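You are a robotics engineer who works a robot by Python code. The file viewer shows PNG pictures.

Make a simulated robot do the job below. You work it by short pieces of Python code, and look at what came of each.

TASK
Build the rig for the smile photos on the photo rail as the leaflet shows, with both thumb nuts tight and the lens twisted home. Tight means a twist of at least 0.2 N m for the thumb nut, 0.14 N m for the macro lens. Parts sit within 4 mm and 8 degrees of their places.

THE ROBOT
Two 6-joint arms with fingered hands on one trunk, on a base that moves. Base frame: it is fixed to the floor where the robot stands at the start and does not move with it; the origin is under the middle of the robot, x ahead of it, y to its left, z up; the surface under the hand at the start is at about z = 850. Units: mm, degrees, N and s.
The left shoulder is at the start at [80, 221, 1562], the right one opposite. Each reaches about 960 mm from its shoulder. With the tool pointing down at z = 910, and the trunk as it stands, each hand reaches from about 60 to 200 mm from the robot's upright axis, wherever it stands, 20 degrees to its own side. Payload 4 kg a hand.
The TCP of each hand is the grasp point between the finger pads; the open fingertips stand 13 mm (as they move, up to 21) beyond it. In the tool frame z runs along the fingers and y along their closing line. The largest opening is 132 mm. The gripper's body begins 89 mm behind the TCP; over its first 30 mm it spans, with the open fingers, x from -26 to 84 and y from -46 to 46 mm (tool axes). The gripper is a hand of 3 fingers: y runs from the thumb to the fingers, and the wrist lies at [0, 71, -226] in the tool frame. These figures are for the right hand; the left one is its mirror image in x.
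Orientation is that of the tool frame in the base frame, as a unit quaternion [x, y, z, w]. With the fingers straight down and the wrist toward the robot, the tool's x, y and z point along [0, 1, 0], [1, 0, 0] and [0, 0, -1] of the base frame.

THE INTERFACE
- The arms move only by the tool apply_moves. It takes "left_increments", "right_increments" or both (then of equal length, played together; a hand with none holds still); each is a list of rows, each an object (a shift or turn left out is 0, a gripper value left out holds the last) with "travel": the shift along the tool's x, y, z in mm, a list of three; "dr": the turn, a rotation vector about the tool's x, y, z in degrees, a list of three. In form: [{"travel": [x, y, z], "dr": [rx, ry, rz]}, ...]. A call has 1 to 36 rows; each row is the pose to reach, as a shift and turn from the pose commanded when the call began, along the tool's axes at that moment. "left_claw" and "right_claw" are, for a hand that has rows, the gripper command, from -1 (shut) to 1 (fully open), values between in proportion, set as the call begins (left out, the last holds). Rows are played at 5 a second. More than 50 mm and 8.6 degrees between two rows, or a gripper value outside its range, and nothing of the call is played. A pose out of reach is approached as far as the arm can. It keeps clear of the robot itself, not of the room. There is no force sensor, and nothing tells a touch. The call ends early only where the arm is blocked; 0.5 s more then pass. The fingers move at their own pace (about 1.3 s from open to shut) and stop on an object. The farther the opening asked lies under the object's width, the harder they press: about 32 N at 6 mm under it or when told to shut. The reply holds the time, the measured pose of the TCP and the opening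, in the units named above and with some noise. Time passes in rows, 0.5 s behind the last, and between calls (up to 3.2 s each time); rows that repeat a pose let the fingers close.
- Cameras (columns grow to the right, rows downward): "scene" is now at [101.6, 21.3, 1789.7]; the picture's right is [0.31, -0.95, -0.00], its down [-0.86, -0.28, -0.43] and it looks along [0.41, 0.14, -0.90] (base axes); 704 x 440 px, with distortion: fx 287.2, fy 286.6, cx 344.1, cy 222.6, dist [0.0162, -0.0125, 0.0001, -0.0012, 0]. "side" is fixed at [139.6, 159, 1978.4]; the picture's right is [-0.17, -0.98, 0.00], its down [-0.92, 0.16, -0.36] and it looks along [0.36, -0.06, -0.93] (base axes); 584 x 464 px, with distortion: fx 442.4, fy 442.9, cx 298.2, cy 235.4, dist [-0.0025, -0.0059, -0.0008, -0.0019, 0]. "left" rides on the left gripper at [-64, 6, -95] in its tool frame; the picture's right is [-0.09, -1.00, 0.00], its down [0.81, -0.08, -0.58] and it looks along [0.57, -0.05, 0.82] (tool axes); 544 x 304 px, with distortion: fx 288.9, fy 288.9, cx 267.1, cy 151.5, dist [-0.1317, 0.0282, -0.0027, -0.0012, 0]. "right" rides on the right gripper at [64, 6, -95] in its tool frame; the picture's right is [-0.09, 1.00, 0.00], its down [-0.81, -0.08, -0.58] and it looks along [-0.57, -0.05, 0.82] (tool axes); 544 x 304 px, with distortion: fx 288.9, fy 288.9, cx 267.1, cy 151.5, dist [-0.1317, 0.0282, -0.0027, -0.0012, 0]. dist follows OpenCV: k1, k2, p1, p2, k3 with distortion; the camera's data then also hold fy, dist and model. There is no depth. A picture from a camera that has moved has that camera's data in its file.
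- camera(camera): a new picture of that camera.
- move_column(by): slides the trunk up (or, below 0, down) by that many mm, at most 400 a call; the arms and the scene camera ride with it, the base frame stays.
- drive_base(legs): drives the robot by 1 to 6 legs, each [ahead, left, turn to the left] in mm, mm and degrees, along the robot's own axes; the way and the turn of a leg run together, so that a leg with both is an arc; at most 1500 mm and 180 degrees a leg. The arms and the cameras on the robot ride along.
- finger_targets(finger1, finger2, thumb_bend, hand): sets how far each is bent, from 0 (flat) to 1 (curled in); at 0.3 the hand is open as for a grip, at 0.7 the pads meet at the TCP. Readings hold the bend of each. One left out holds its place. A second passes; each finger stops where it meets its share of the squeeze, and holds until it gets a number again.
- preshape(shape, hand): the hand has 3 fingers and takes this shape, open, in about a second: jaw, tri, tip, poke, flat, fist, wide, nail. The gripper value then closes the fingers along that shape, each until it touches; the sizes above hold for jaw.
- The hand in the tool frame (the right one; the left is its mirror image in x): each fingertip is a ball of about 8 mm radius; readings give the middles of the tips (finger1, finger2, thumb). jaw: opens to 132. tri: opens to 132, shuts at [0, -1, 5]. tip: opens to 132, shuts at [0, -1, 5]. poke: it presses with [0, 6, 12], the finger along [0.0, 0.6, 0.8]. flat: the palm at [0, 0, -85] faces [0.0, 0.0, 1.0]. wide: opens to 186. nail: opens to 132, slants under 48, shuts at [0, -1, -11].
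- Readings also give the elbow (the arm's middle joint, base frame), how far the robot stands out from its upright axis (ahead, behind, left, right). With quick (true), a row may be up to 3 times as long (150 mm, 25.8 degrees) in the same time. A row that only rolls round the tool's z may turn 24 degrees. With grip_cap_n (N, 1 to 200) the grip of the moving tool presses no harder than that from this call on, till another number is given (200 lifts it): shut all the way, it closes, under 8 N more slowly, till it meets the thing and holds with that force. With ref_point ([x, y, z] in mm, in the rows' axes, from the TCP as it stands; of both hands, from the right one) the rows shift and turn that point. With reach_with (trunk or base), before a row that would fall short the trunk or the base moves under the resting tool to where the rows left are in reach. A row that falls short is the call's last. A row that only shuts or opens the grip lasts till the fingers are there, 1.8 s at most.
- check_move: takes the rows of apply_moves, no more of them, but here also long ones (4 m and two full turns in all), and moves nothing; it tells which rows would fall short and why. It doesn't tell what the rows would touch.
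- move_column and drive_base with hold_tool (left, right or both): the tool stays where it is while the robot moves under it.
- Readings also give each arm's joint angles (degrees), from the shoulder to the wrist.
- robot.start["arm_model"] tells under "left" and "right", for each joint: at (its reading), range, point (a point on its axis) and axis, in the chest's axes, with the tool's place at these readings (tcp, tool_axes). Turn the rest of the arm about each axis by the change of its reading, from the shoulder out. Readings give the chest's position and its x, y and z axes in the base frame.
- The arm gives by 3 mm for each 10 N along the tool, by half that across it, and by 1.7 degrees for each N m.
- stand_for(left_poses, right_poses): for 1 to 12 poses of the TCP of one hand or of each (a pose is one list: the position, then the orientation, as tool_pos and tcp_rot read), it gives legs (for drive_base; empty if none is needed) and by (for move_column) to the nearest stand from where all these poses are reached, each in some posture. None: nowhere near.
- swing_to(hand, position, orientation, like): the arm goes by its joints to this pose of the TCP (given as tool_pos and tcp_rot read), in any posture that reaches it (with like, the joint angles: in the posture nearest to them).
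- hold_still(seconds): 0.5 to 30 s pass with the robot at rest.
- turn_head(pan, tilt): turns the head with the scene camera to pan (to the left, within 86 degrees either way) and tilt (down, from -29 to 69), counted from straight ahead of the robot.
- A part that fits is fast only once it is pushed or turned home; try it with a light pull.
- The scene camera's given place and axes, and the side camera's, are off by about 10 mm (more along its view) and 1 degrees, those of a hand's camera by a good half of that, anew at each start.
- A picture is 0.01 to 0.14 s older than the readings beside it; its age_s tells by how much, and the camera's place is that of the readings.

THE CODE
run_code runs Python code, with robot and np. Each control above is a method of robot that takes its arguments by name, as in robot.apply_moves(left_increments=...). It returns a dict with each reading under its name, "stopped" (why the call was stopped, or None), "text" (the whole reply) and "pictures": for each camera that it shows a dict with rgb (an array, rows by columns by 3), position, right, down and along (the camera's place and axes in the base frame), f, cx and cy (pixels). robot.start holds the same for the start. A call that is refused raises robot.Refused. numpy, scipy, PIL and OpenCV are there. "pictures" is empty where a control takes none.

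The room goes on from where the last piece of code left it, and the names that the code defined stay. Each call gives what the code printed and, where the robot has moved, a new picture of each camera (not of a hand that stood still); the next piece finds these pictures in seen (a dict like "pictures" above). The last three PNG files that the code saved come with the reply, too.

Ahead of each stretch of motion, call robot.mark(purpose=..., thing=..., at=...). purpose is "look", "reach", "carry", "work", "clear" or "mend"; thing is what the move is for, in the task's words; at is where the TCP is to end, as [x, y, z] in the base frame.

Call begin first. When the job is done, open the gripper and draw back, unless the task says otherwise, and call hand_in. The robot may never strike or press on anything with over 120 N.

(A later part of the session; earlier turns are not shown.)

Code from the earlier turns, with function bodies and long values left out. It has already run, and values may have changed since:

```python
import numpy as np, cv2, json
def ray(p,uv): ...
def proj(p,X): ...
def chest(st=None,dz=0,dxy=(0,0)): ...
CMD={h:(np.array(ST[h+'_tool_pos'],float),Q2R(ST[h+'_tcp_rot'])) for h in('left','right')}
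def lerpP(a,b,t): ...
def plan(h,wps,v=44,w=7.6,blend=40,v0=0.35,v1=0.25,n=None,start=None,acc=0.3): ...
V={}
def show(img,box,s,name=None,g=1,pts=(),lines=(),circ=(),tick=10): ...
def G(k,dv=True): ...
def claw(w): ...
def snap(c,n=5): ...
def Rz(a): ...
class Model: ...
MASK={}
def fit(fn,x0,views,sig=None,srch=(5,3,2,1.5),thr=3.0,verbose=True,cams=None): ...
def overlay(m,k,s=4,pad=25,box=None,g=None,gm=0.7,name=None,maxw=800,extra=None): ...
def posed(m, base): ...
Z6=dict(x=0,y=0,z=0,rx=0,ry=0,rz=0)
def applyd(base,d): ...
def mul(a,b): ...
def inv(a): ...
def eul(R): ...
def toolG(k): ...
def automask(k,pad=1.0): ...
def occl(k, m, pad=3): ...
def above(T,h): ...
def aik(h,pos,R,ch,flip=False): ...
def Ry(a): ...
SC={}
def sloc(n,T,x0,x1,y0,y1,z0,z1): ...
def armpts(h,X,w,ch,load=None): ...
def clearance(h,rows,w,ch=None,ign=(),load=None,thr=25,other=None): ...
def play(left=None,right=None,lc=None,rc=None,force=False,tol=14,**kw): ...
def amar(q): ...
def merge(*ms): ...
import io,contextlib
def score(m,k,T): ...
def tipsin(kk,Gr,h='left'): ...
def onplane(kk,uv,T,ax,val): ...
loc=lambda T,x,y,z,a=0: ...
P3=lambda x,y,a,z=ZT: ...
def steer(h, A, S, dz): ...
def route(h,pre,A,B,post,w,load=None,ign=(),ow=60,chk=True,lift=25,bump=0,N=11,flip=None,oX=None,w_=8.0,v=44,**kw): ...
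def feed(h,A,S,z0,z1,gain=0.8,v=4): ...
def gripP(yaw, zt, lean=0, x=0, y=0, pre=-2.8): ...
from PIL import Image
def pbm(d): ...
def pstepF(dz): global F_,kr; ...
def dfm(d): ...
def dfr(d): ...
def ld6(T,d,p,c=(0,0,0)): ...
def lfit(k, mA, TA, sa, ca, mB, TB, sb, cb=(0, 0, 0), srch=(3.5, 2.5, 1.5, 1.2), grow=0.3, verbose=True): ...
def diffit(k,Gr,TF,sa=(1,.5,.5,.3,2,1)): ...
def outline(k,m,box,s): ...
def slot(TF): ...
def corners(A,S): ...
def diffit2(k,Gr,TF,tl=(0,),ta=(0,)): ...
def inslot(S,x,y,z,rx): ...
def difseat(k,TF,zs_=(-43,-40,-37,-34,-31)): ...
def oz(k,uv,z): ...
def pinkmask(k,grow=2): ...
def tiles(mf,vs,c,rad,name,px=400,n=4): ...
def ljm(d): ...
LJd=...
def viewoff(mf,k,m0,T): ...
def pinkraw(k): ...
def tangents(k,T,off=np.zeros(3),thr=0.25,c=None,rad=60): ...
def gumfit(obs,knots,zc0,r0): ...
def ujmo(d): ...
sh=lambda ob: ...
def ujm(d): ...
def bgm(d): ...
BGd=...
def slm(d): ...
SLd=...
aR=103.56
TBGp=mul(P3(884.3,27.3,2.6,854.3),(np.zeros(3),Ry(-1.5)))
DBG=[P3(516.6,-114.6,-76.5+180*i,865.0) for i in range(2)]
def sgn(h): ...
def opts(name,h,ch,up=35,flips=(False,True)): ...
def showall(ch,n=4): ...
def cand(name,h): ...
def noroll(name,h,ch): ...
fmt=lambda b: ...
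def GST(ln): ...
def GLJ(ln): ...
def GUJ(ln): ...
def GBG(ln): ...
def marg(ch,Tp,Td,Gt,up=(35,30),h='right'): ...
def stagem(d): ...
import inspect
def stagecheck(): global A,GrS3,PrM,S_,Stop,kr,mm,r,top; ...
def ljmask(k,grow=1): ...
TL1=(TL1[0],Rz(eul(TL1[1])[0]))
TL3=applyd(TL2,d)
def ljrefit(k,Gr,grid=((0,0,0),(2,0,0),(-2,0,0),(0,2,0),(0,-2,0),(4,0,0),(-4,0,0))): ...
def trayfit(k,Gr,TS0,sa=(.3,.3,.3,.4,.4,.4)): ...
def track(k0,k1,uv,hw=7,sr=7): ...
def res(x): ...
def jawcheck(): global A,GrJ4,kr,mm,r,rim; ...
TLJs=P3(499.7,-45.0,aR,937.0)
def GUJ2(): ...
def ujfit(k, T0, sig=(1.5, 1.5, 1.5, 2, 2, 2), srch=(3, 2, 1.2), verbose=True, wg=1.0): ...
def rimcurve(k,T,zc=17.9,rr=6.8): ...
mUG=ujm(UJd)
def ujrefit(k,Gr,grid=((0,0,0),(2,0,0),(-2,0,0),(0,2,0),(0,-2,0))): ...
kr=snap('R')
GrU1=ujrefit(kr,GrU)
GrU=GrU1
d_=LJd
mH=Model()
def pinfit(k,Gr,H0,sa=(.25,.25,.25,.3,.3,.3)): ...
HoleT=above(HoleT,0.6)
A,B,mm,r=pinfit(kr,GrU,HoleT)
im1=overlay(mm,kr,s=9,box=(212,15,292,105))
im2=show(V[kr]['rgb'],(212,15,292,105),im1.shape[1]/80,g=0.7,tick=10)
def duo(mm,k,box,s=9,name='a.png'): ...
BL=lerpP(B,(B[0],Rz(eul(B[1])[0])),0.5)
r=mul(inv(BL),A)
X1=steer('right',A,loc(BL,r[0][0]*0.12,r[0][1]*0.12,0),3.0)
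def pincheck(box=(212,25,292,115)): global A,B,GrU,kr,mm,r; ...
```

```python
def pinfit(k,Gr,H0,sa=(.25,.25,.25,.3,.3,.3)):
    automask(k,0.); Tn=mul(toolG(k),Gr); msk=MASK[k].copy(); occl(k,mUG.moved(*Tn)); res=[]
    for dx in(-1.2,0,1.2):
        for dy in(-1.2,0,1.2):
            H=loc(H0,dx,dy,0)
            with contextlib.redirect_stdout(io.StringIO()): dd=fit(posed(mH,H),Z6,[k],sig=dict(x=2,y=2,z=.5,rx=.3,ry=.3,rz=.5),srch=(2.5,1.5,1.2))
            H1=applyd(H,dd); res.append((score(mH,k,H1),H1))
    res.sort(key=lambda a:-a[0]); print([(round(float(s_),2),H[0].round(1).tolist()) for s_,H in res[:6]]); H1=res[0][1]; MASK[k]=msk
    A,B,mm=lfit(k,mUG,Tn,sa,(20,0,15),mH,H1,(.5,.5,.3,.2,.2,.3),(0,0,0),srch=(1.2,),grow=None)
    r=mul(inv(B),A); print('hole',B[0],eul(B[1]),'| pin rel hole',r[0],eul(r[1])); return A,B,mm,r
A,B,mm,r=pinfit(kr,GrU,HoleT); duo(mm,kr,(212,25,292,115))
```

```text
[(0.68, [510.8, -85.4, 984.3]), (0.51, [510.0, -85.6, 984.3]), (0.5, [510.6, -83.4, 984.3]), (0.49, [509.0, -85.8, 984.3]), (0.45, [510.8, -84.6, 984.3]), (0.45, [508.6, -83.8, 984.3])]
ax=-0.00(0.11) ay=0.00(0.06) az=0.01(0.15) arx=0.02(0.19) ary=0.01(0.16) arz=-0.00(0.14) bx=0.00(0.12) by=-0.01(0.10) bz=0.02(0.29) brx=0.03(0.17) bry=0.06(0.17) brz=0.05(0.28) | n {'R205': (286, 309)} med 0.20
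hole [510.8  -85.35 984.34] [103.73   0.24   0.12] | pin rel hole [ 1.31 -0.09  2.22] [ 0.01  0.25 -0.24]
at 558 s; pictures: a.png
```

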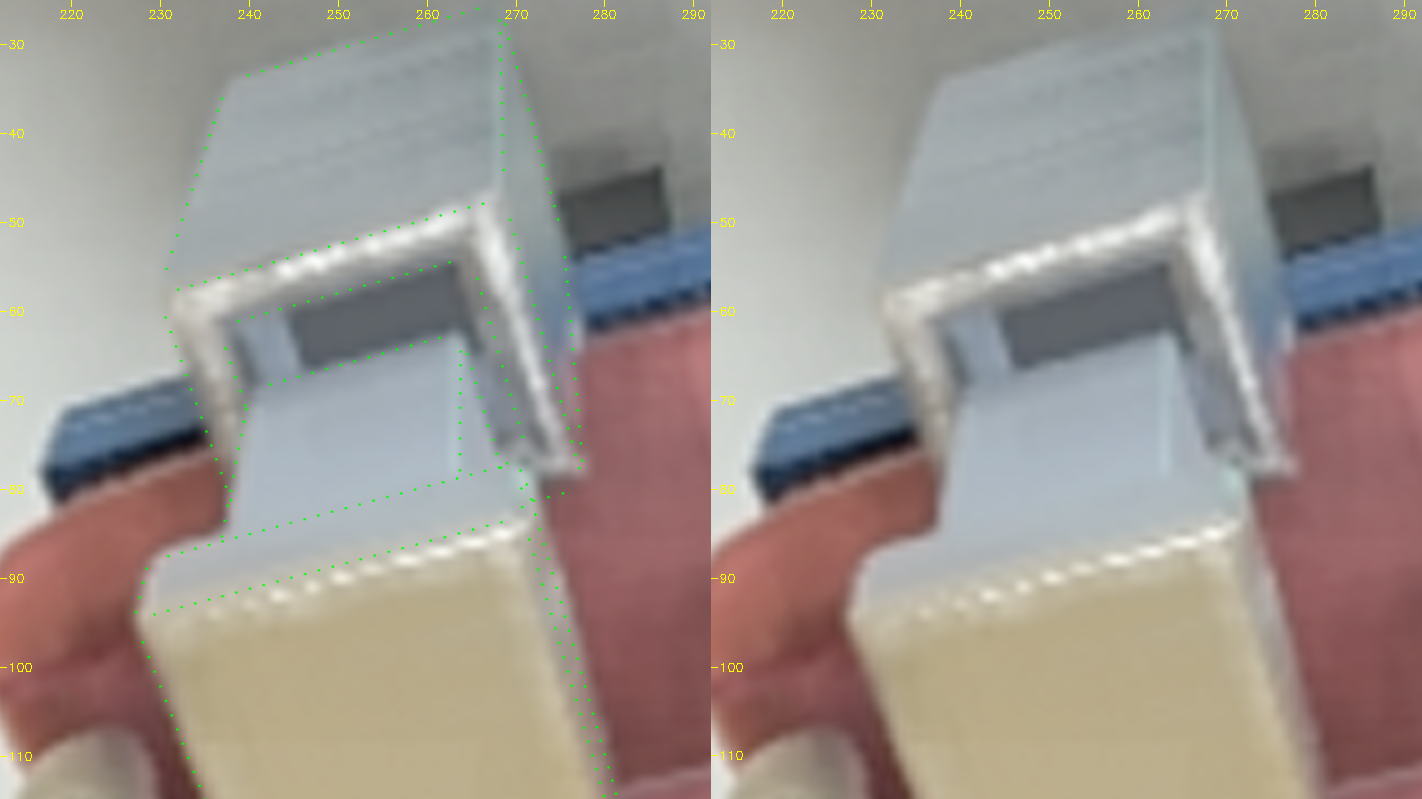

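```python
rows=feed('right',A,B,1.5,-5,gain=0.85,v=3.5)
play(right=rows)
pincheck((212,30,292,120))
```

```text
t 558.8
 right pos [ 507.3  -60.4 1003.7] err [-0.4   1.61  1.66] rot err [-0.26 -0.04 -0.26] psi -177.2 w 61.8 q [   3.  -26.  122.  -12.  -59. -158.]
R206 tool [ 506.82  -59.71 1003.69] -cmd [-0.88  2.3   1.65] [-0.28  0.02 -0.26]
0.70 [511.71 -86.06 979.66] [103.61   0.13   0.32]
0.70 [511.7  -86.12 979.83] [103.59   0.31   0.29]
0.70 [511.71 -86.04 979.62] [103.61   0.09   0.32]
x=-0.08(0.10) y=-0.17(0.22) z=0.13(0.32) rx=-0.15(0.24) ry=0.11(0.26) rz=-0.11(0.16) | n {'R206h': (197, 212)} med 0.19
inhand [-0.15  0.12  0.13] [-0.11  0.12  0.14]
[[ 22.6  40.6  18.7]
 [ 45.7  35.7  19.5]
 [ 20.5 -39.6  20.5]]
[(0.66, [511.4, -85.6, 984.3]), (0.46, [511.0, -84.4, 984.2]), (0.36, [510.5, -82.7, 984.3]), (0.36, [510.0, -85.8, 984.2]), (0.33, [509.7, -84.7, 984.2]), (0.31, [508.2, -86.3, 984.2])]
ax=0.03(0.12) ay=0.00(0.06) az=-0.01(0.16) arx=0.02(0.20) ary=-0.00(0.17) arz=-0.01(0.14) bx=0.16(0.13) by=-0.06(0.10) bz=0.09(0.28) brx=0.02(0.17) bry=0.07(0.17) brz=0.05(0.29) | n {'R206': (269, 295)} med 0.23
hole [511.44 -85.45 984.36] [103.76  -0.04   0.04] | pin rel hole [-0.63 -0.11 -4.71] [-0.16  0.17  0.3 ]
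at 559 s; pictures: scene, right, side, a.png
```

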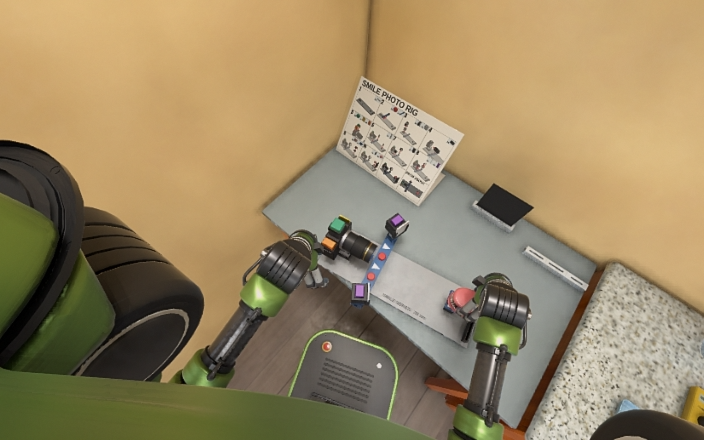

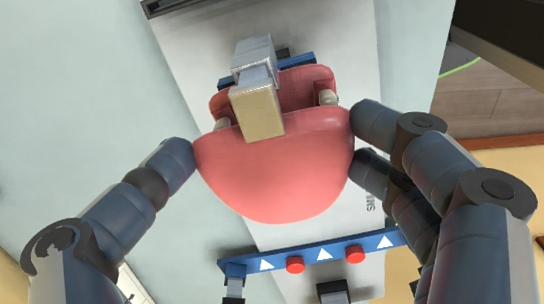

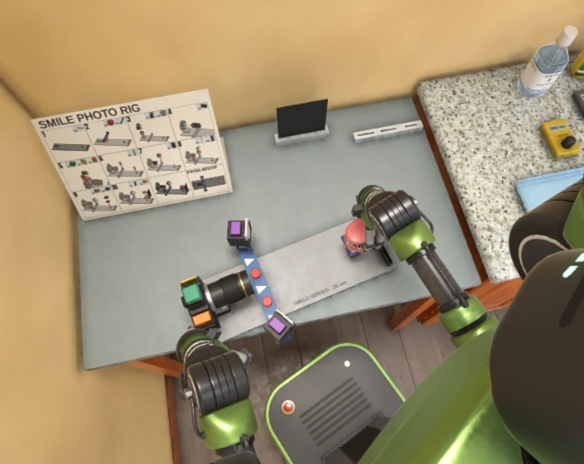

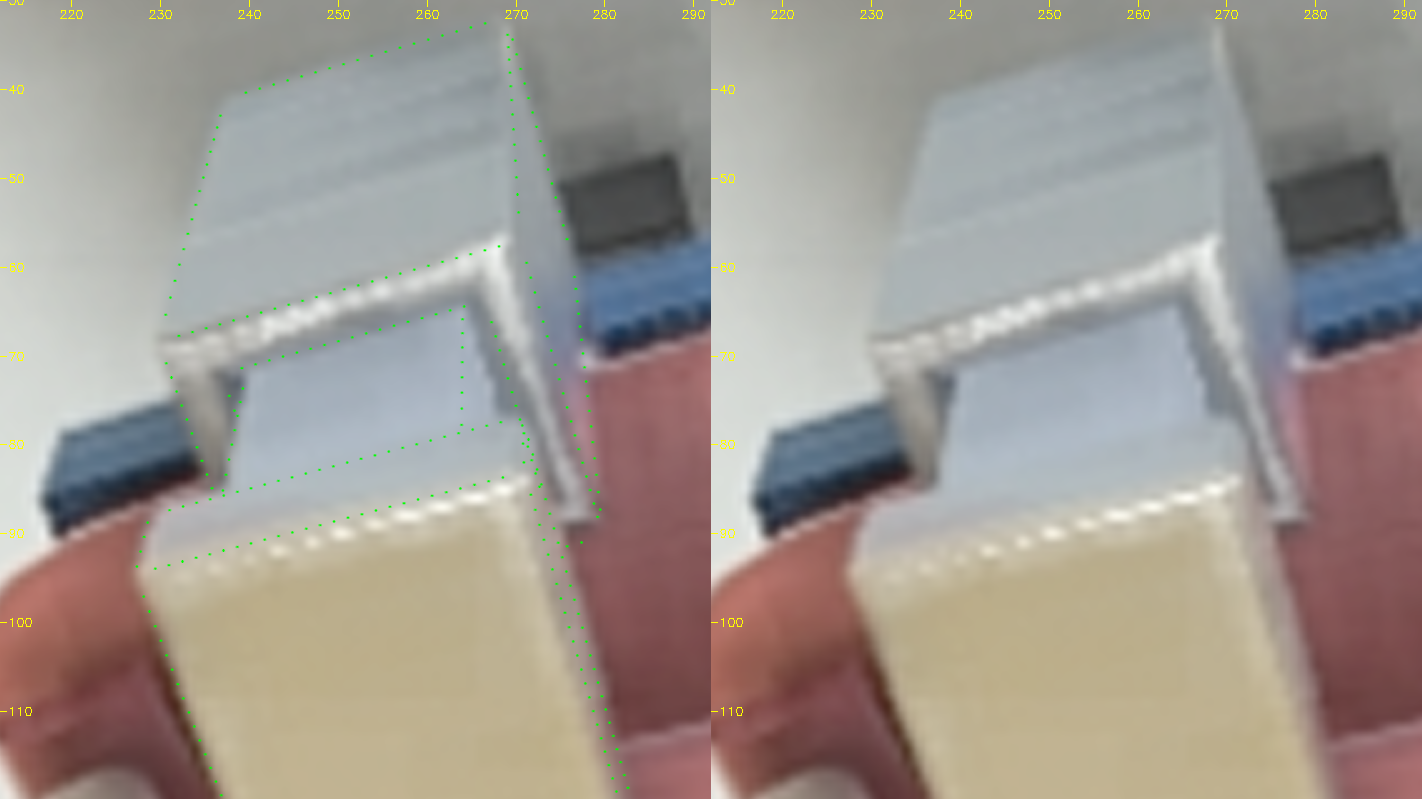

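```python
X1=steer('right',A,loc(B,-0.2,0,0),-16.3); print(X1[0]-CMD['right'][0])
play(right=plan('right',[X1],v=4.5,v0=0.7,v1=0.5))
pincheck((212,35,292,125))
```

```text
[ -0.37   0.29 -11.51]
t 559.8
 right pos [506.4 -59.7 995.8] err [-0.93  2.02  5.27] rot err [-0.08 -0.19 -0.02] psi -176.8 w 61.9 q [   4.  -26.  121.  -12.  -57. -158.]
R207 tool [506.25 -59.34 995.97] -cmd [-1.08  2.38  5.44] [-0.11 -0.16  0.03]
0.70 [511.38 -85.62 972.33] [103.97  -0.03   0.36]
0.68 [511.38 -85.57 972.31] [103.97  -0.     0.38]
0.70 [511.38 -85.59 972.3 ] [103.96  -0.06   0.32]
x=-0.15(0.11) y=-0.14(0.26) z=0.53(0.36) rx=-0.25(0.26) ry=0.50(0.28) rz=-0.09(0.18) | n {'R207h': (203, 211)} med 0.23
inhand [-0.09  0.17  0.53] [-0.09  0.12  0.55]
[[ 22.5  40.7  17.9]
 [ 45.7  35.8  18.7]
 [ 20.6 -39.5  20.4]]
[(0.8, [511.5, -85.5, 984.3]), (0.51, [511.2, -84.2, 984.2]), (0.36, [509.9, -85.8, 984.2]), (0.36, [508.2, -86.3, 984.2]), (0.35, [509.6, -84.4, 984.2]), (0.34, [510.5, -84.1, 984.2])]
ax=-0.00(0.12) ay=-0.01(0.06) az=-0.00(0.16) arx=-0.02(0.22) ary=0.00(0.16) arz=0.03(0.16) bx=0.03(0.13) by=0.04(0.09) bz=0.05(0.28) brx=-0.02(0.16) bry=0.02(0.16) brz=0.05(0.28) | n {'R207': (277, 289)} med 0.23
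hole [511.41 -85.44 984.3 ] [103.82  -0.02   0.01] | pin rel hole [ -0.18   0.04 -11.97] [ 0.18 -0.01  0.33]
at 560 s; pictures: scene, right, side, a.png
```

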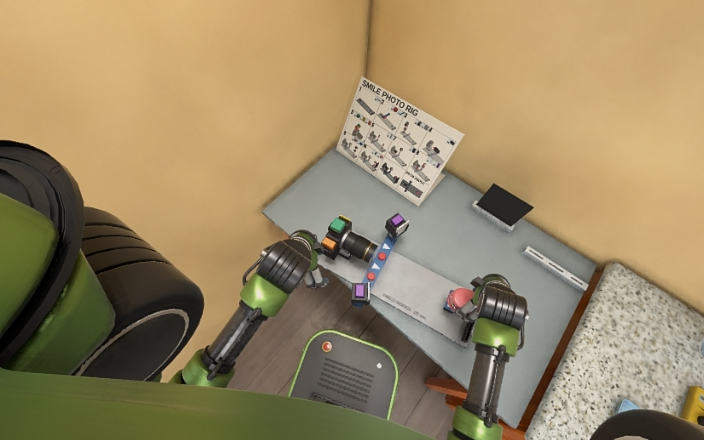

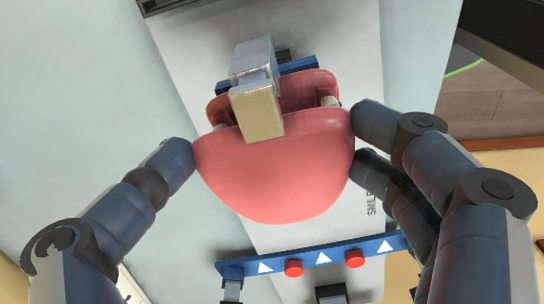

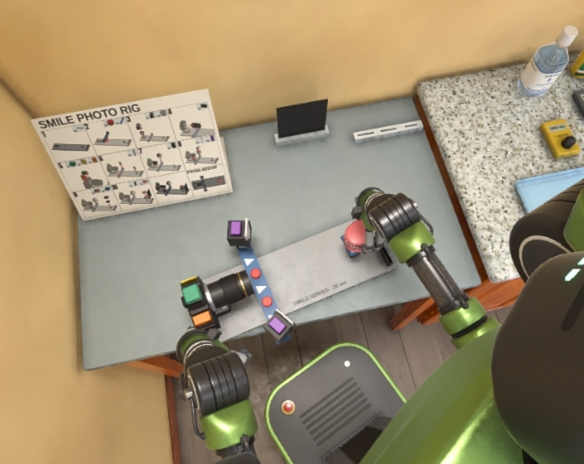

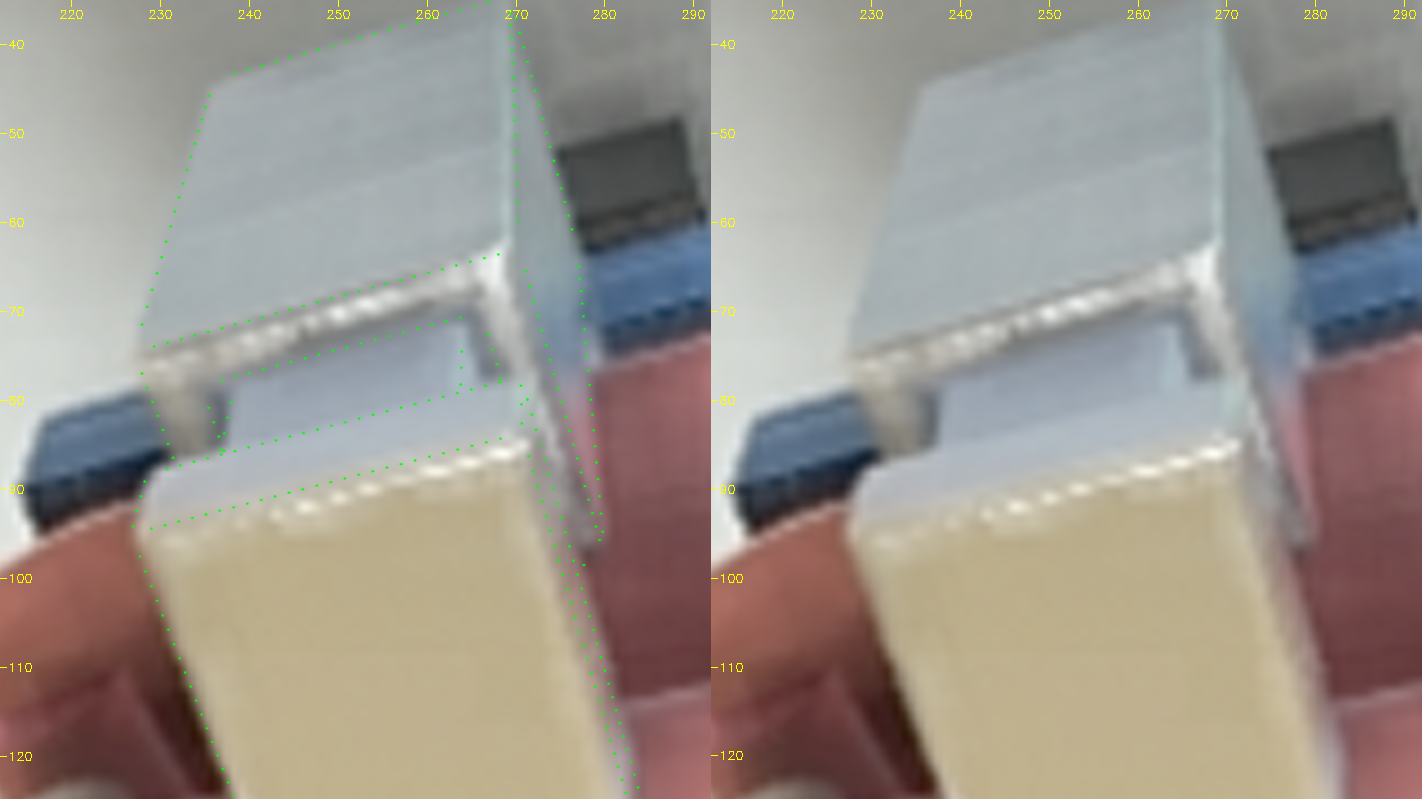

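```python
Aq,Bq,mq,rq=pinfit('R204',GrU1,HoleT)
print('floor front edge', [onplane('R204',uv,Bq,0,4.3) for uv in ((240.7,63.4),(249,61),(257.8,58.5))])
print('floor side edge', [onplane('R204',uv,Bq,1,s*5.3) for s in(1,-1) for uv in ((236.8,53),(240.5,63))])
print('seam', [onplane('R195',uv,TL3,1,8.3) for uv in ((162,182.5),(197,179.5))], [onplane('R193',uv,TL1,1,8.3) for uv in ((180,95.5),(207,93))])
print('seam low', [onplane('R195',uv,TL3,1,8.3) for uv in ((170,142),(203,139))])
print('seam back', [onplane('R207',uv,B,0,-7.3) for uv in ((231,62),(268,51.5))])
# lower teeth tops, from two views
for a,b in (((259.5,143.5),(265,221)),((285,138),(296,216.5)),((247,53),(248,136))):
    g0=G('R193'); g1=G('R195'); i0=inv(TL1); i1=inv(TL3)
    p0=i0[0]+i0[1]@g0['position']; d0=i0[1]@np.ravel(ray(g0,np.array([a],float))); p1=i1[0]+i1[1]@g1['position']; d1=i1[1]@np.ravel(ray(g1,np.array([b],float)))
    t=np.linalg.lstsq(np.c_[d0,-d1],p1-p0,rcond=None)[0]; print((p0+d0*t[0]).round(1),(p1+d1*t[1]).round(1))
```

```text
[(0.64, [509.2, -85.1, 984.3]), (0.64, [509.0, -85.2, 984.3]), (0.51, [509.1, -84.0, 984.2]), (0.51, [509.2, -85.6, 984.2]), (0.49, [510.5, -84.8, 984.3]), (0.47, [508.7, -84.1, 984.2])]
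ax=0.00(0.11) ay=0.00(0.06) az=0.00(0.15) arx=0.01(0.20) ary=0.01(0.16) arz=-0.00(0.14) bx=0.01(0.11) by=-0.01(0.11) bz=0.02(0.29) brx=0.05(0.18) bry=0.08(0.17) brz=0.03(0.29) | n {'R204': (282, 304)} med 0.22
hole [509.19 -85.12 984.3 ] [103.68   0.3    0.16] | pin rel hole [ 3.17  3.28 10.72] [-0.06  2.04  0.62]
floor front edge [array([  4.3,  -5.2, -14.3]), array([  4.3,  -0.9, -14.4]), array([  4.3,   3.7, -14.4])]
floor side edge [array([-16.6,   5.3,  48.8]), array([-13.5,   5.3,  48.3]), array([ -1.3,  -5.3, -13.9]), array([  4.3,  -5.3, -14.9])]
seam [array([-47.2,   8.3,  34. ]), array([-34.4,   8.3,  34. ])] [array([-47.5,   8.3,  33.3]), array([-34.5,   8.3,  33.4])]
seam low [array([-48. ,   8.3,  13.6]), array([-34.3,   8.3,  13.8])]
seam back [array([ -7.3,  -8.2, -13.2]), array([ -7.3,   7.5, -13.8])]
[-14.1 -31.1  30.2] [-14.  -31.1  30.2]
[  0.4 -26.8  31.7] [  0.1 -26.8  31.7]
[-13.5  26.6  33.8] [-13.8  26.6  33.8]
at 560 s; pictures: none, as the robot has not moved
```

```python
TUJs=mul(TLJs,(np.array([-41.1,0,34.]),np.eye(3)))
sloc('ujaw',TUJs,11,73,-35,35,0,25); sloc('ujarm',TUJs,-5,17,-8,8,0,25)
print(TBGp[0],eul(TBGp[1])); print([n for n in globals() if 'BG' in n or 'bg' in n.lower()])
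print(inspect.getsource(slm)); print(SLd); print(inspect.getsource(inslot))
Xg=mul(TBGp,GBG(4)); H=above(Xg,40); C0=above(CMD['right'],2.8); print(Xg[0],eul(Xg[1]))
rows=route('right',[above(C0,14)],above(C0,32),above(H,10),[H],84,ow=64,lift=10,N=9)
print(len(rows)); clearance('right',[above(Xg,z) for z in (40,30,15,5,0)],50)
for r_ in rows: print(r_[0].round(1), np.round(eul(r_[1]),1))
```

```text
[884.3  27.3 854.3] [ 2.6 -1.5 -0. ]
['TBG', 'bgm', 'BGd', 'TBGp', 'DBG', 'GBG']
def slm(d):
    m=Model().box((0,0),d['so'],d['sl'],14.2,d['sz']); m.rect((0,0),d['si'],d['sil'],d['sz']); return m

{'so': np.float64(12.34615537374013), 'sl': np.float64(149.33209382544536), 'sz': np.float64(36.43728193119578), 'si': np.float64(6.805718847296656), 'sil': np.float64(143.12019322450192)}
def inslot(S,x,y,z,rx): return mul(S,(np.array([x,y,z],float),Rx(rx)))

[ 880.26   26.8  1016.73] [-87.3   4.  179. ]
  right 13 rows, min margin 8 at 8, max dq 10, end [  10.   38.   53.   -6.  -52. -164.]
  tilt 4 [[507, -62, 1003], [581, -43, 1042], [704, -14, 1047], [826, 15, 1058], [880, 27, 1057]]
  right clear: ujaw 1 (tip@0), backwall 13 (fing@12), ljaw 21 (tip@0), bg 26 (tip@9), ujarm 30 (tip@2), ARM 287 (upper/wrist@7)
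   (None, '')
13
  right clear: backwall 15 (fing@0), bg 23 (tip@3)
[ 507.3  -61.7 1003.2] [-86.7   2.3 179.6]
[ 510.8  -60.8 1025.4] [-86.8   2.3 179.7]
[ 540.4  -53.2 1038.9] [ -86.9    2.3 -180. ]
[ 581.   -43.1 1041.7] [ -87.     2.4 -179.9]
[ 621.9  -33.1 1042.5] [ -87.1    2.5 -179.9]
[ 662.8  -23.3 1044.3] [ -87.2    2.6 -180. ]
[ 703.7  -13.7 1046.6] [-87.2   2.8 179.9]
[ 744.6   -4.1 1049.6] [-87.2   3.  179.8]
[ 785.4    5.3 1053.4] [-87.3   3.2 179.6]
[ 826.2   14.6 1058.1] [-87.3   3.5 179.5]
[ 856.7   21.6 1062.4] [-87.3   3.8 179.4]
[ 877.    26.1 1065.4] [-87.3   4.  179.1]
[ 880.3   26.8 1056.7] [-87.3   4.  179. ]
at 560 s; pictures: scene, side
```

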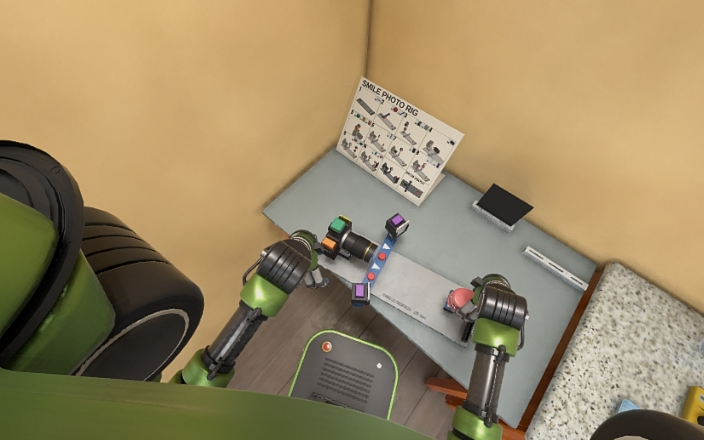

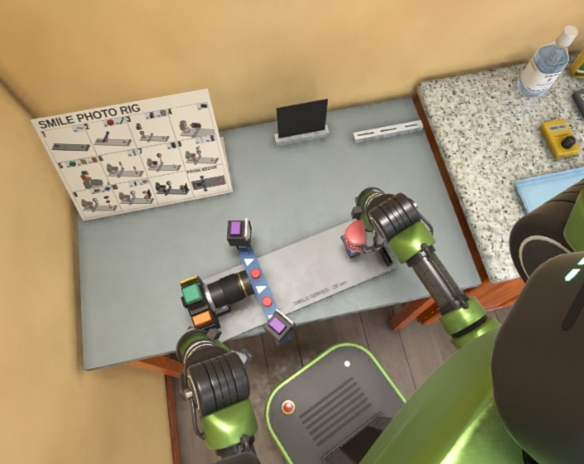

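```python
robot.mark(purpose='clear',thing='upper jaw',at=[float(v) for v in above(C0,34)[0]])
play(right=[C0]*3+plan('right',[above(C0,34)],start=C0,v=14,v0=0.4,v1=0.6),rc=claw(88))
kr=snap('R')
Gq=mul(inv(toolG(kr)),mul(B,(np.array([0,0,-12.]),np.eye(3))))
Gq=ujrefit(kr,Gq); A,B,mm,r=pinfit(kr,Gq,B); duo(mm,kr,(170,0,350,180),s=4.4)
```

```text
t 561.6
 right pos [ 505.2  -58.5 1027.8] err [-2.13  3.22  0.47] rot err [-0.08 -0.2   0.06] psi -176.7 w 87.4 q [   3.  -26.  126.  -12.  -62. -159.]
R208 tool [ 505.21  -58.34 1028.41] -cmd [-2.13  3.38  1.08] [-0.12 -0.15  0.09]
0.75 [511.02 -85.42 972.68] [103.86  -0.41   0.93]
0.75 [510.99 -85.43 972.69] [103.86  -0.41   1.05]
0.75 [511.05 -85.41 972.69] [103.85  -0.38   0.65]
0.75 [511.01 -85.46 972.77] [103.87  -0.35   0.99]
0.75 [511.03 -85.36 972.59] [103.88  -0.48   0.85]
x=-0.54(0.15) y=0.56(0.25) z=-0.59(0.41) rx=2.03(0.33) ry=1.51(0.40) rz=0.03(0.20) | n {'R208h': (202, 207)} med 0.21
[(0.78, [511.4, -84.9, 984.3]), (0.78, [511.4, -84.9, 984.3]), (0.77, [511.4, -84.9, 984.3]), (0.77, [511.4, -84.9, 984.3]), (0.75, [511.3, -85.1, 984.3]), (0.74, [511.3, -85.0, 984.3])]
ax=-0.02(0.10) ay=-0.00(0.06) az=0.01(0.17) arx=0.01(0.25) ary=-0.00(0.20) arz=0.01(0.17) bx=0.14(0.13) by=-0.08(0.12) bz=0.05(0.29) brx=0.06(0.18) bry=0.07(0.18) brz=0.07(0.29) | n {'R208': (257, 263)} med 0.21
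hole [511.45 -84.73 984.38] [104.01   0.08   0.15] | pin rel hole [ -0.6    0.57 -11.61] [-0.14 -0.43  0.85]
at 562 s; pictures: scene, right, side, a.png
```

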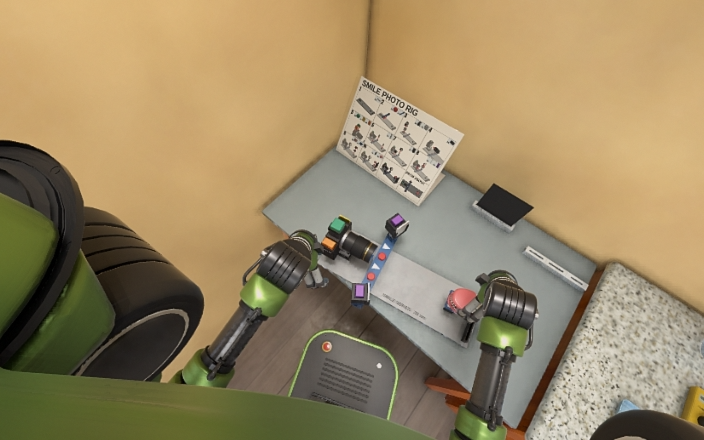

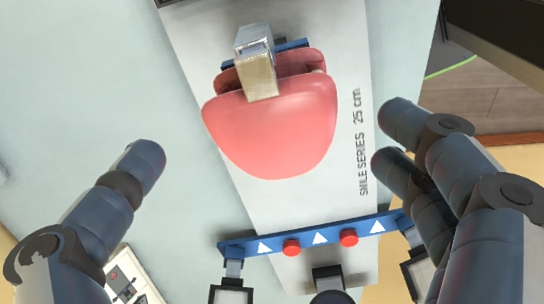

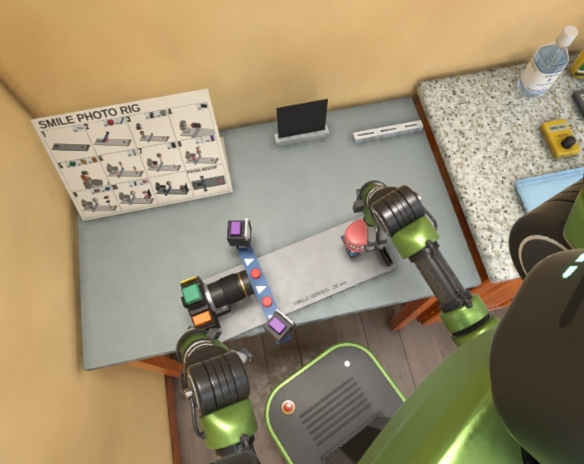

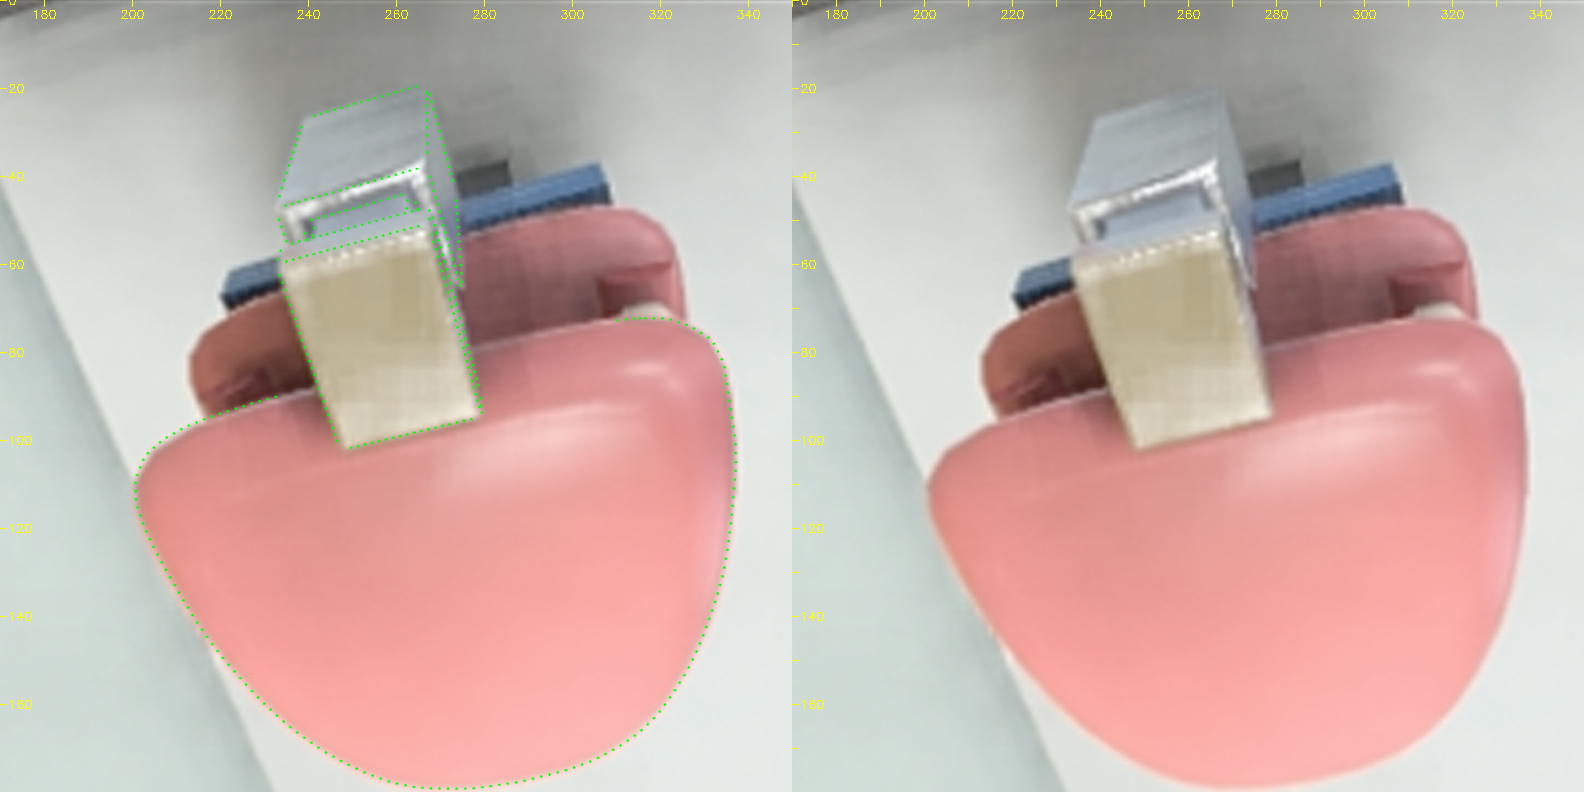

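```python
print(SC['backwall'])
Image.fromarray(np.vstack([show(V['R191']['rgb'],(60,230,460,304),2.4,g=0.8,tick=20),show(V['R197']['rgb'],(60,225,460,299),2.4,g=0.8,tick=20)])).save('a.png')
for w in (30,40,50):
    P_,r_,nm=armpts('right',Xg,w,chest(),None); j=(P_[:,0]+r_).argmax(); print(w,P_[j].round(0),r_[j],nm[j])
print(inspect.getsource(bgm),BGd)
```

```text
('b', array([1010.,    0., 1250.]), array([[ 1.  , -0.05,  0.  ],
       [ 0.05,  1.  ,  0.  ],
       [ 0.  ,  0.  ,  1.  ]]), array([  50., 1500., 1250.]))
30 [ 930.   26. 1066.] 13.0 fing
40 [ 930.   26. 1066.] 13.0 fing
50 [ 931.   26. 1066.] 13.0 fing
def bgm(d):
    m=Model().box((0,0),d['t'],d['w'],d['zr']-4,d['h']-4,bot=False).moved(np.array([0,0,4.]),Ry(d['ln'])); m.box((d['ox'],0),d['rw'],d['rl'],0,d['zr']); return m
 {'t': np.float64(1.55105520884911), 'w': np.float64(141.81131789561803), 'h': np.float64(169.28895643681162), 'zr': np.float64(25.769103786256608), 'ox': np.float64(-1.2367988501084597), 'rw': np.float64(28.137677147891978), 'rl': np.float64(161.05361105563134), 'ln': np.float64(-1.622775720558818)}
at 562 s; pictures: a.png
```

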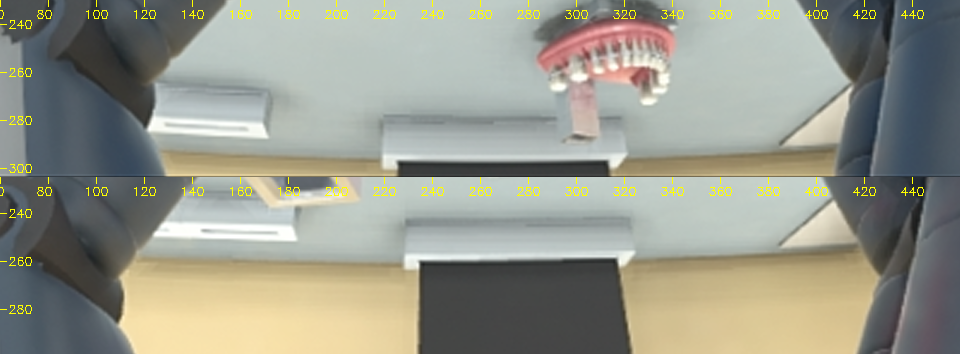

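```python
for k,uv in (('R197',(150,259.5)),('R197',(215,261)),('R197',(360,258.5)),('R191',(150,293)),('R191',(350,294))): print(k,oz(k,uv,851))
print(oz('R197',(229,243),851),oz('R197',(323,242),851))
C0=CMD['right']; Xg=mul(TBGp,GBG(4)); H=above(Xg,32)
rows=route('right',[],C0,above(H,10),[H],40,ow=64,lift=12,N=9)
for r_ in rows: print(r_[0].round(1), np.round(eul(r_[1]),1))
```

```text
R197 [ 972.5 -198.4  851. ]
R197 [968.9 -75.6 851. ]
R197 [958.7 219.5 851. ]
R191 [ 967.5 -175.   851. ]
R191 [954.2 197.8 851. ]
[876.3 -53.5 851. ] [867.9 108.2 851. ]
  right 12 rows, min margin 8 at 7, max dq 10, end [  10.   38.   51.   -6.  -51. -163.]
  tilt 4 [[519, -59, 1031], [617, -34, 1038], [742, -5, 1045], [856, 22, 1056]]
  right clear: backwall 15 (fing@11), ujaw 21 (tip@0), ujarm 22 (tip@0), bg 24 (tip@9), ARM 287 (upper/wrist@6)
   (None, '')
[ 519.3  -58.6 1030.7] [-86.8   2.3 179.9]
[ 541.7  -52.9 1035.9] [ -86.9    2.3 -179.8]
[ 574.9  -44.6 1037.6] [ -87.     2.4 -179.8]
[ 616.6  -34.4 1038. ] [ -87.1    2.5 -179.8]
[ 658.3  -24.4 1039.6] [ -87.1    2.6 -179.8]
[ 700.   -14.5 1041.8] [ -87.2    2.8 -180. ]
[ 741.6   -4.7 1044.7] [-87.2   3.  179.9]
[ 783.3    4.9 1048.3] [-87.3   3.2 179.7]
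[ 824.9   14.5 1053. ] [-87.3   3.5 179.5]
[ 856.1   21.5 1056.4] [-87.3   3.8 179.5]
[ 877.    26.1 1057.7] [-87.3   4.  179.1]
[ 880.3   26.8 1048.7] [-87.3   4.  179. ]
at 562 s; pictures: scene, side
```

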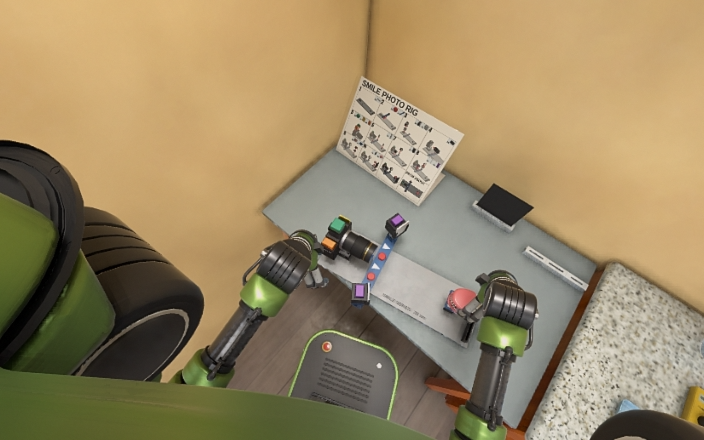

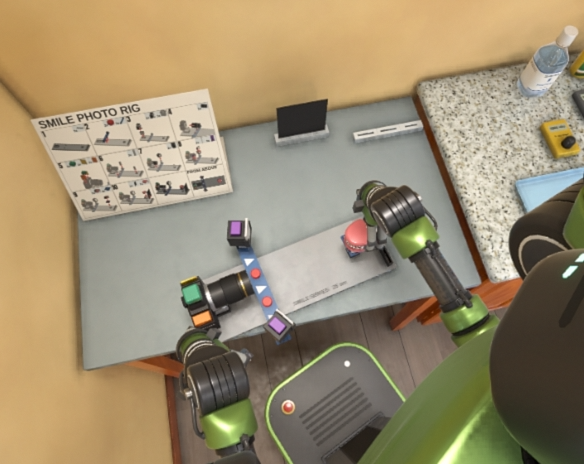

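```python
robot.mark(purpose='reach',thing='background card',at=[float(v) for v in Xg[0]])
play(right=rows,rc=claw(40))
kr=snap('R')
mBG=Model().box((0,0),4,140,0,165)
mRk=Model().box((0,0),BGd['rw'],BGd['rl'],0,BGd['zr'])
TRk=(TBGp[0]*[1,1,0]+[0,0,850.3]+Rz(2.6)@np.array([BGd['ox'],0,0]),Rz(2.6))
automask(kr,0.3)
overlay(merge(mBG.moved(*TBGp),mRk.moved(*TRk)),kr,s=3.2,box=(160,0,400,304),name='a.png',maxw=990);
```

```text
t 564.5
 right pos [ 878.2   27.4 1050.1] err [-2.06  0.6   1.37] rot err [ 0.16 -0.19 -0.23] psi -177.5 w 39.0 q [  10.   36.   56.   -6.  -53. -163.]
R209 tool [ 878.12   28.56 1050.06] -cmd [-2.14  1.76  1.32] [ 0.11 -0.16 -0.3 ]
at 564 s; pictures: scene, right, side, a.png
```

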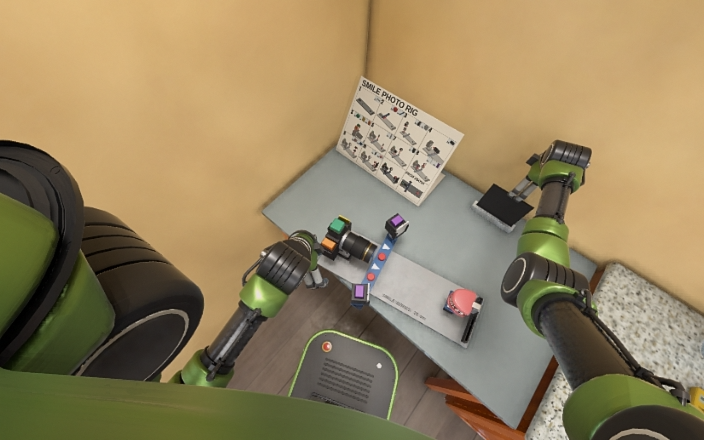

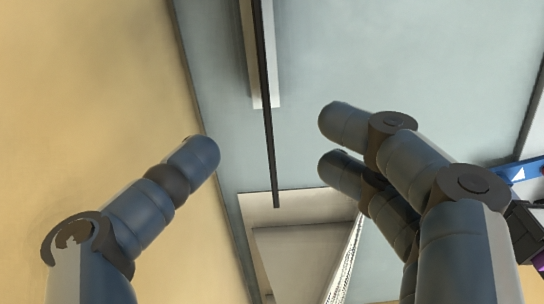

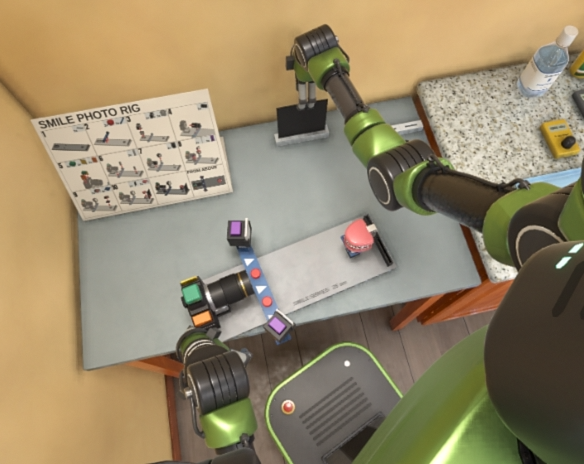

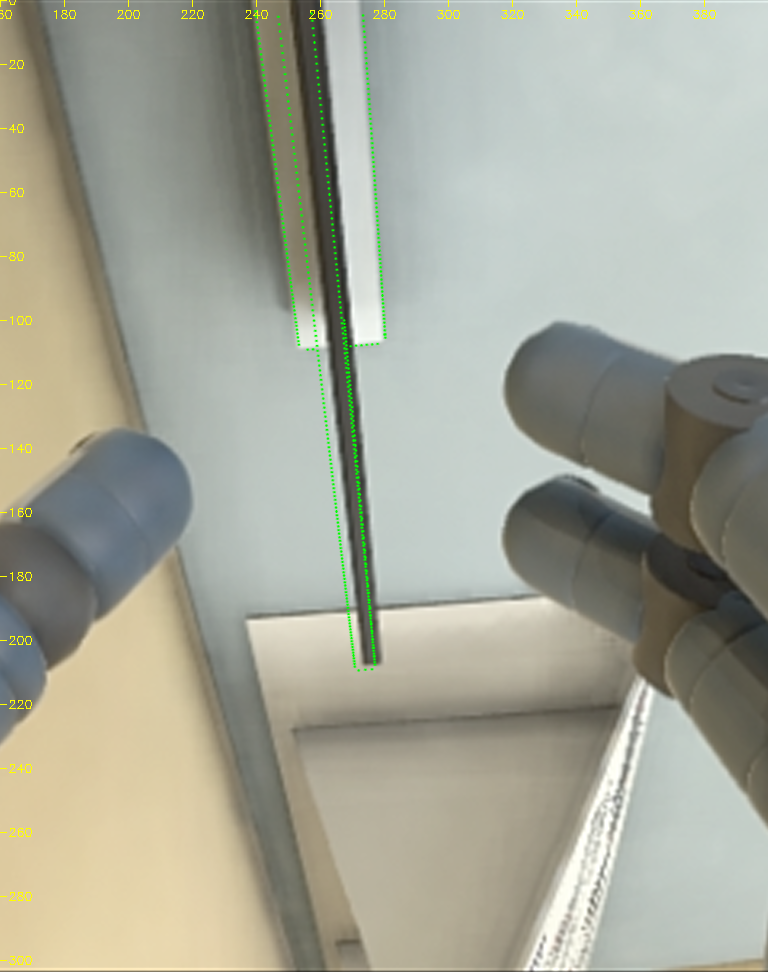

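```python
best=[]
for dx in (-1.5,-2.2,-0.8):
    T0=loc(TBGp,dx,0,0)
    with contextlib.redirect_stdout(io.StringIO()) as f_: A,B,mm=lfit(kr,mBG,T0,(2,1.5,1,.5,.5,1),(0,0,165),mRk,TRk,(2,2,1,.2,.2,.7),(0,0,26),srch=(2.5,1.5,1.2))
    print(f_.getvalue().strip()); print(A[0],eul(A[1]),(A[0]+A[1]@[0,0,165]),B[0],eul(B[1]),score(mBG,kr,A)); best.append((score(mBG,kr,A),A,B,mm))
_,A,B,mm=max(best,key=lambda a:a[0])
im1=overlay(mm,kr,s=6,box=(230,0,300,115),maxw=990); im2=overlay(mm,kr,s=6,box=(240,105,310,220),maxw=990)
Image.fromarray(np.hstack([im1,im2])).save('a.png')
```

```text
ax=0.04(0.04) ay=-0.20(1.06) az=-0.94(0.79) arx=-0.04(0.47) ary=0.00(0.47) arz=0.00(0.07) bx=0.77(0.13) by=-0.25(0.70) bz=-0.29(0.86) brx=-0.01(0.20) bry=0.00(0.20) brz=0.12(0.19) | n {'R209': (285, 285)} med 0.18
[882.87  26.93 853.32] [ 2.6  -1.5  -0.04] [ 878.56   26.84 1018.27] [883.85  27.03 850.01] [ 2.72  0.   -0.01] 0.9000419038278514
ax=0.74(0.04) ay=-0.21(1.06) az=-0.93(0.79) arx=-0.03(0.47) ary=0.01(0.47) arz=0.01(0.07) bx=0.77(0.13) by=-0.25(0.70) bz=-0.29(0.86) brx=-0.01(0.20) bry=0.00(0.20) brz=0.12(0.19) | n {'R209': (285, 285)} med 0.17
[882.86  26.93 853.33] [ 2.61 -1.49 -0.03] [ 878.56   26.83 1018.27] [883.85  27.03 850.01] [ 2.72  0.   -0.01] 0.8993101942291455
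ax=-0.66(0.04) ay=-0.20(1.06) az=-0.93(0.79) arx=-0.03(0.47) ary=0.25(0.18) arz=0.01(0.07) bx=0.77(0.13) by=-0.25(0.70) bz=-0.29(0.86) brx=-0.01(0.20) bry=0.00(0.20) brz=0.12(0.19) | n {'R209': (307, 307)} med 0.17
[882.16  26.9  853.31] [ 2.61 -1.25 -0.03] [ 878.56   26.84 1018.27] [883.85  27.03 850.01] [ 2.72  0.   -0.01] 0.9046705529563626
at 564 s; pictures: a.png
```

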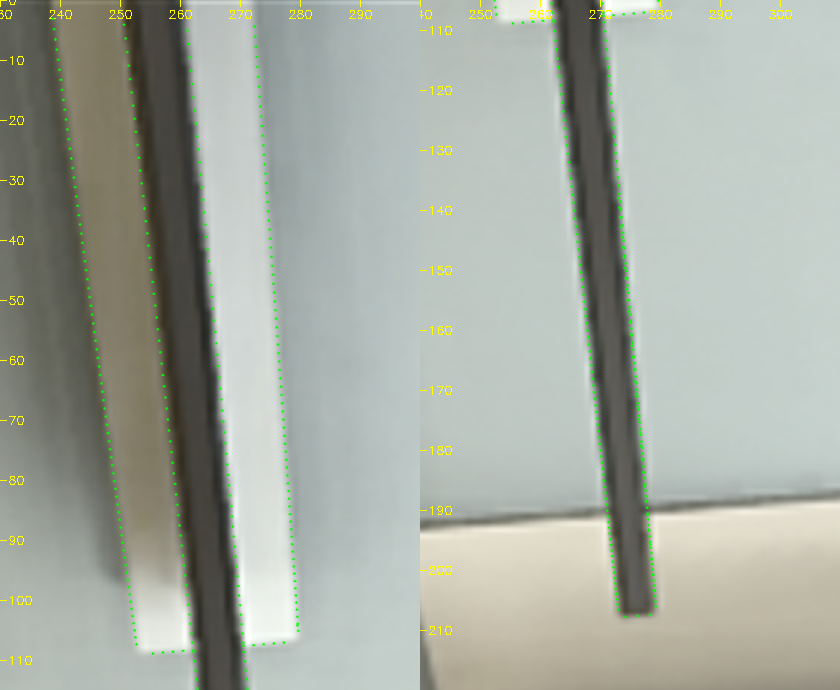

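```python
TopBG=A[0]+A[1]@[0,0,165]
TB1=(np.zeros(3),Rz(2.62)@Ry(-1.8)); TB1=(TopBG+[0,0.2,0.5]-TB1[1]@[0,0,165],TB1[1]); print(TB1[0])
TRk=B
def GB2(ln,g,zt=156): return gripP(180,zt,ln,y=-70+g,pre=-2.5)
Slot=P3(516.6,-114.6,aR-180,886.7); print(DBG[0][0],eul(DBG[0][1]))
ch=chest()
def uvin(Gr,p):
    T=mul(toolG(kr),Gr); return proj(G(kr),(np.atleast_2d(p)@T[1].T+T[0])).round(0).tolist()
for ln in (2,0,-3,-5,-8):
    for g in (25,32,40):
        Gq=GB2(ln,g); out=[]
        for T in (TB1,above(TB1,40),above(Slot,20),above(Slot,-22)):
            q=aik('right',*mul(T,Gq),ch,False); out.append(None if q is None else round(amar(q)))
        print(ln,g,out,uvin(inv(Gq),[[0,-70,165],[0,-70,0],[0,-74.5,-3],[0,-74.5,-12],[0,70,0]]))
```

```text
[883.74  27.27 853.85]
[ 516.6 -114.6  865. ] [-76.5   0.    0. ]
2 25 [5, 4, 7, 13] [[265.0, 110.0], [258.0, 13.0], [257.0, 7.0], [257.0, 5.0], [270.0, 150.0]]
2 32 [6, 5, 7, 13] [[263.0, 91.0], [257.0, 4.0], [256.0, -3.0], [256.0, -4.0], [270.0, 145.0]]
2 40 [7, 6, 7, 13] [[261.0, 67.0], [256.0, -7.0], [255.0, -13.0], [255.0, -14.0], [269.0, 139.0]]
0 25 [6, 5, 6, 11] [[265.0, 108.0], [258.0, 20.0], [258.0, 13.0], [257.0, 12.0], [271.0, 156.0]]
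0 32 [7, 6, 6, 11] [[263.0, 88.0], [257.0, 11.0], [257.0, 4.0], [257.0, 3.0], [270.0, 151.0]]
0 40 [8, 6, 6, 11] [[261.0, 64.0], [256.0, 0.0], [256.0, -6.0], [256.0, -7.0], [270.0, 145.0]]
-3 25 [8, 6, 3, 9] [[265.0, 105.0], [259.0, 29.0], [259.0, 23.0], [258.0, 22.0], [272.0, 166.0]]
-3 32 [9, 7, 3, 9] [[263.0, 85.0], [258.0, 21.0], [258.0, 15.0], [258.0, 14.0], [271.0, 160.0]]
-3 40 [10, 8, 3, 9] [[260.0, 61.0], [257.0, 11.0], [257.0, 5.0], [257.0, 4.0], [271.0, 154.0]]
-5 25 [10, 7, 2, 7] [[264.0, 103.0], [260.0, 36.0], [259.0, 30.0], [259.0, 29.0], [272.0, 172.0]]
-5 32 [11, 8, 2, 7] [[263.0, 83.0], [259.0, 27.0], [258.0, 21.0], [258.0, 20.0], [272.0, 167.0]]
-5 40 [12, 9, 2, 7] [[260.0, 59.0], [258.0, 17.0], [257.0, 11.0], [257.0, 11.0], [271.0, 160.0]]
-8 25 [12, 8, -1, 5] [[264.0, 100.0], [261.0, 45.0], [260.0, 40.0], [260.0, 39.0], [273.0, 181.0]]
-8 32 [13, 9, -1, 5] [[262.0, 81.0], [260.0, 37.0], [259.0, 31.0], [259.0, 31.0], [273.0, 176.0]]
-8 40 [14, 10, -1, 5] [[260.0, 56.0], [259.0, 27.0], [258.0, 22.0], [258.0, 21.0], [272.0, 169.0]]
at 564 s; pictures: none, as the robot has not moved
```

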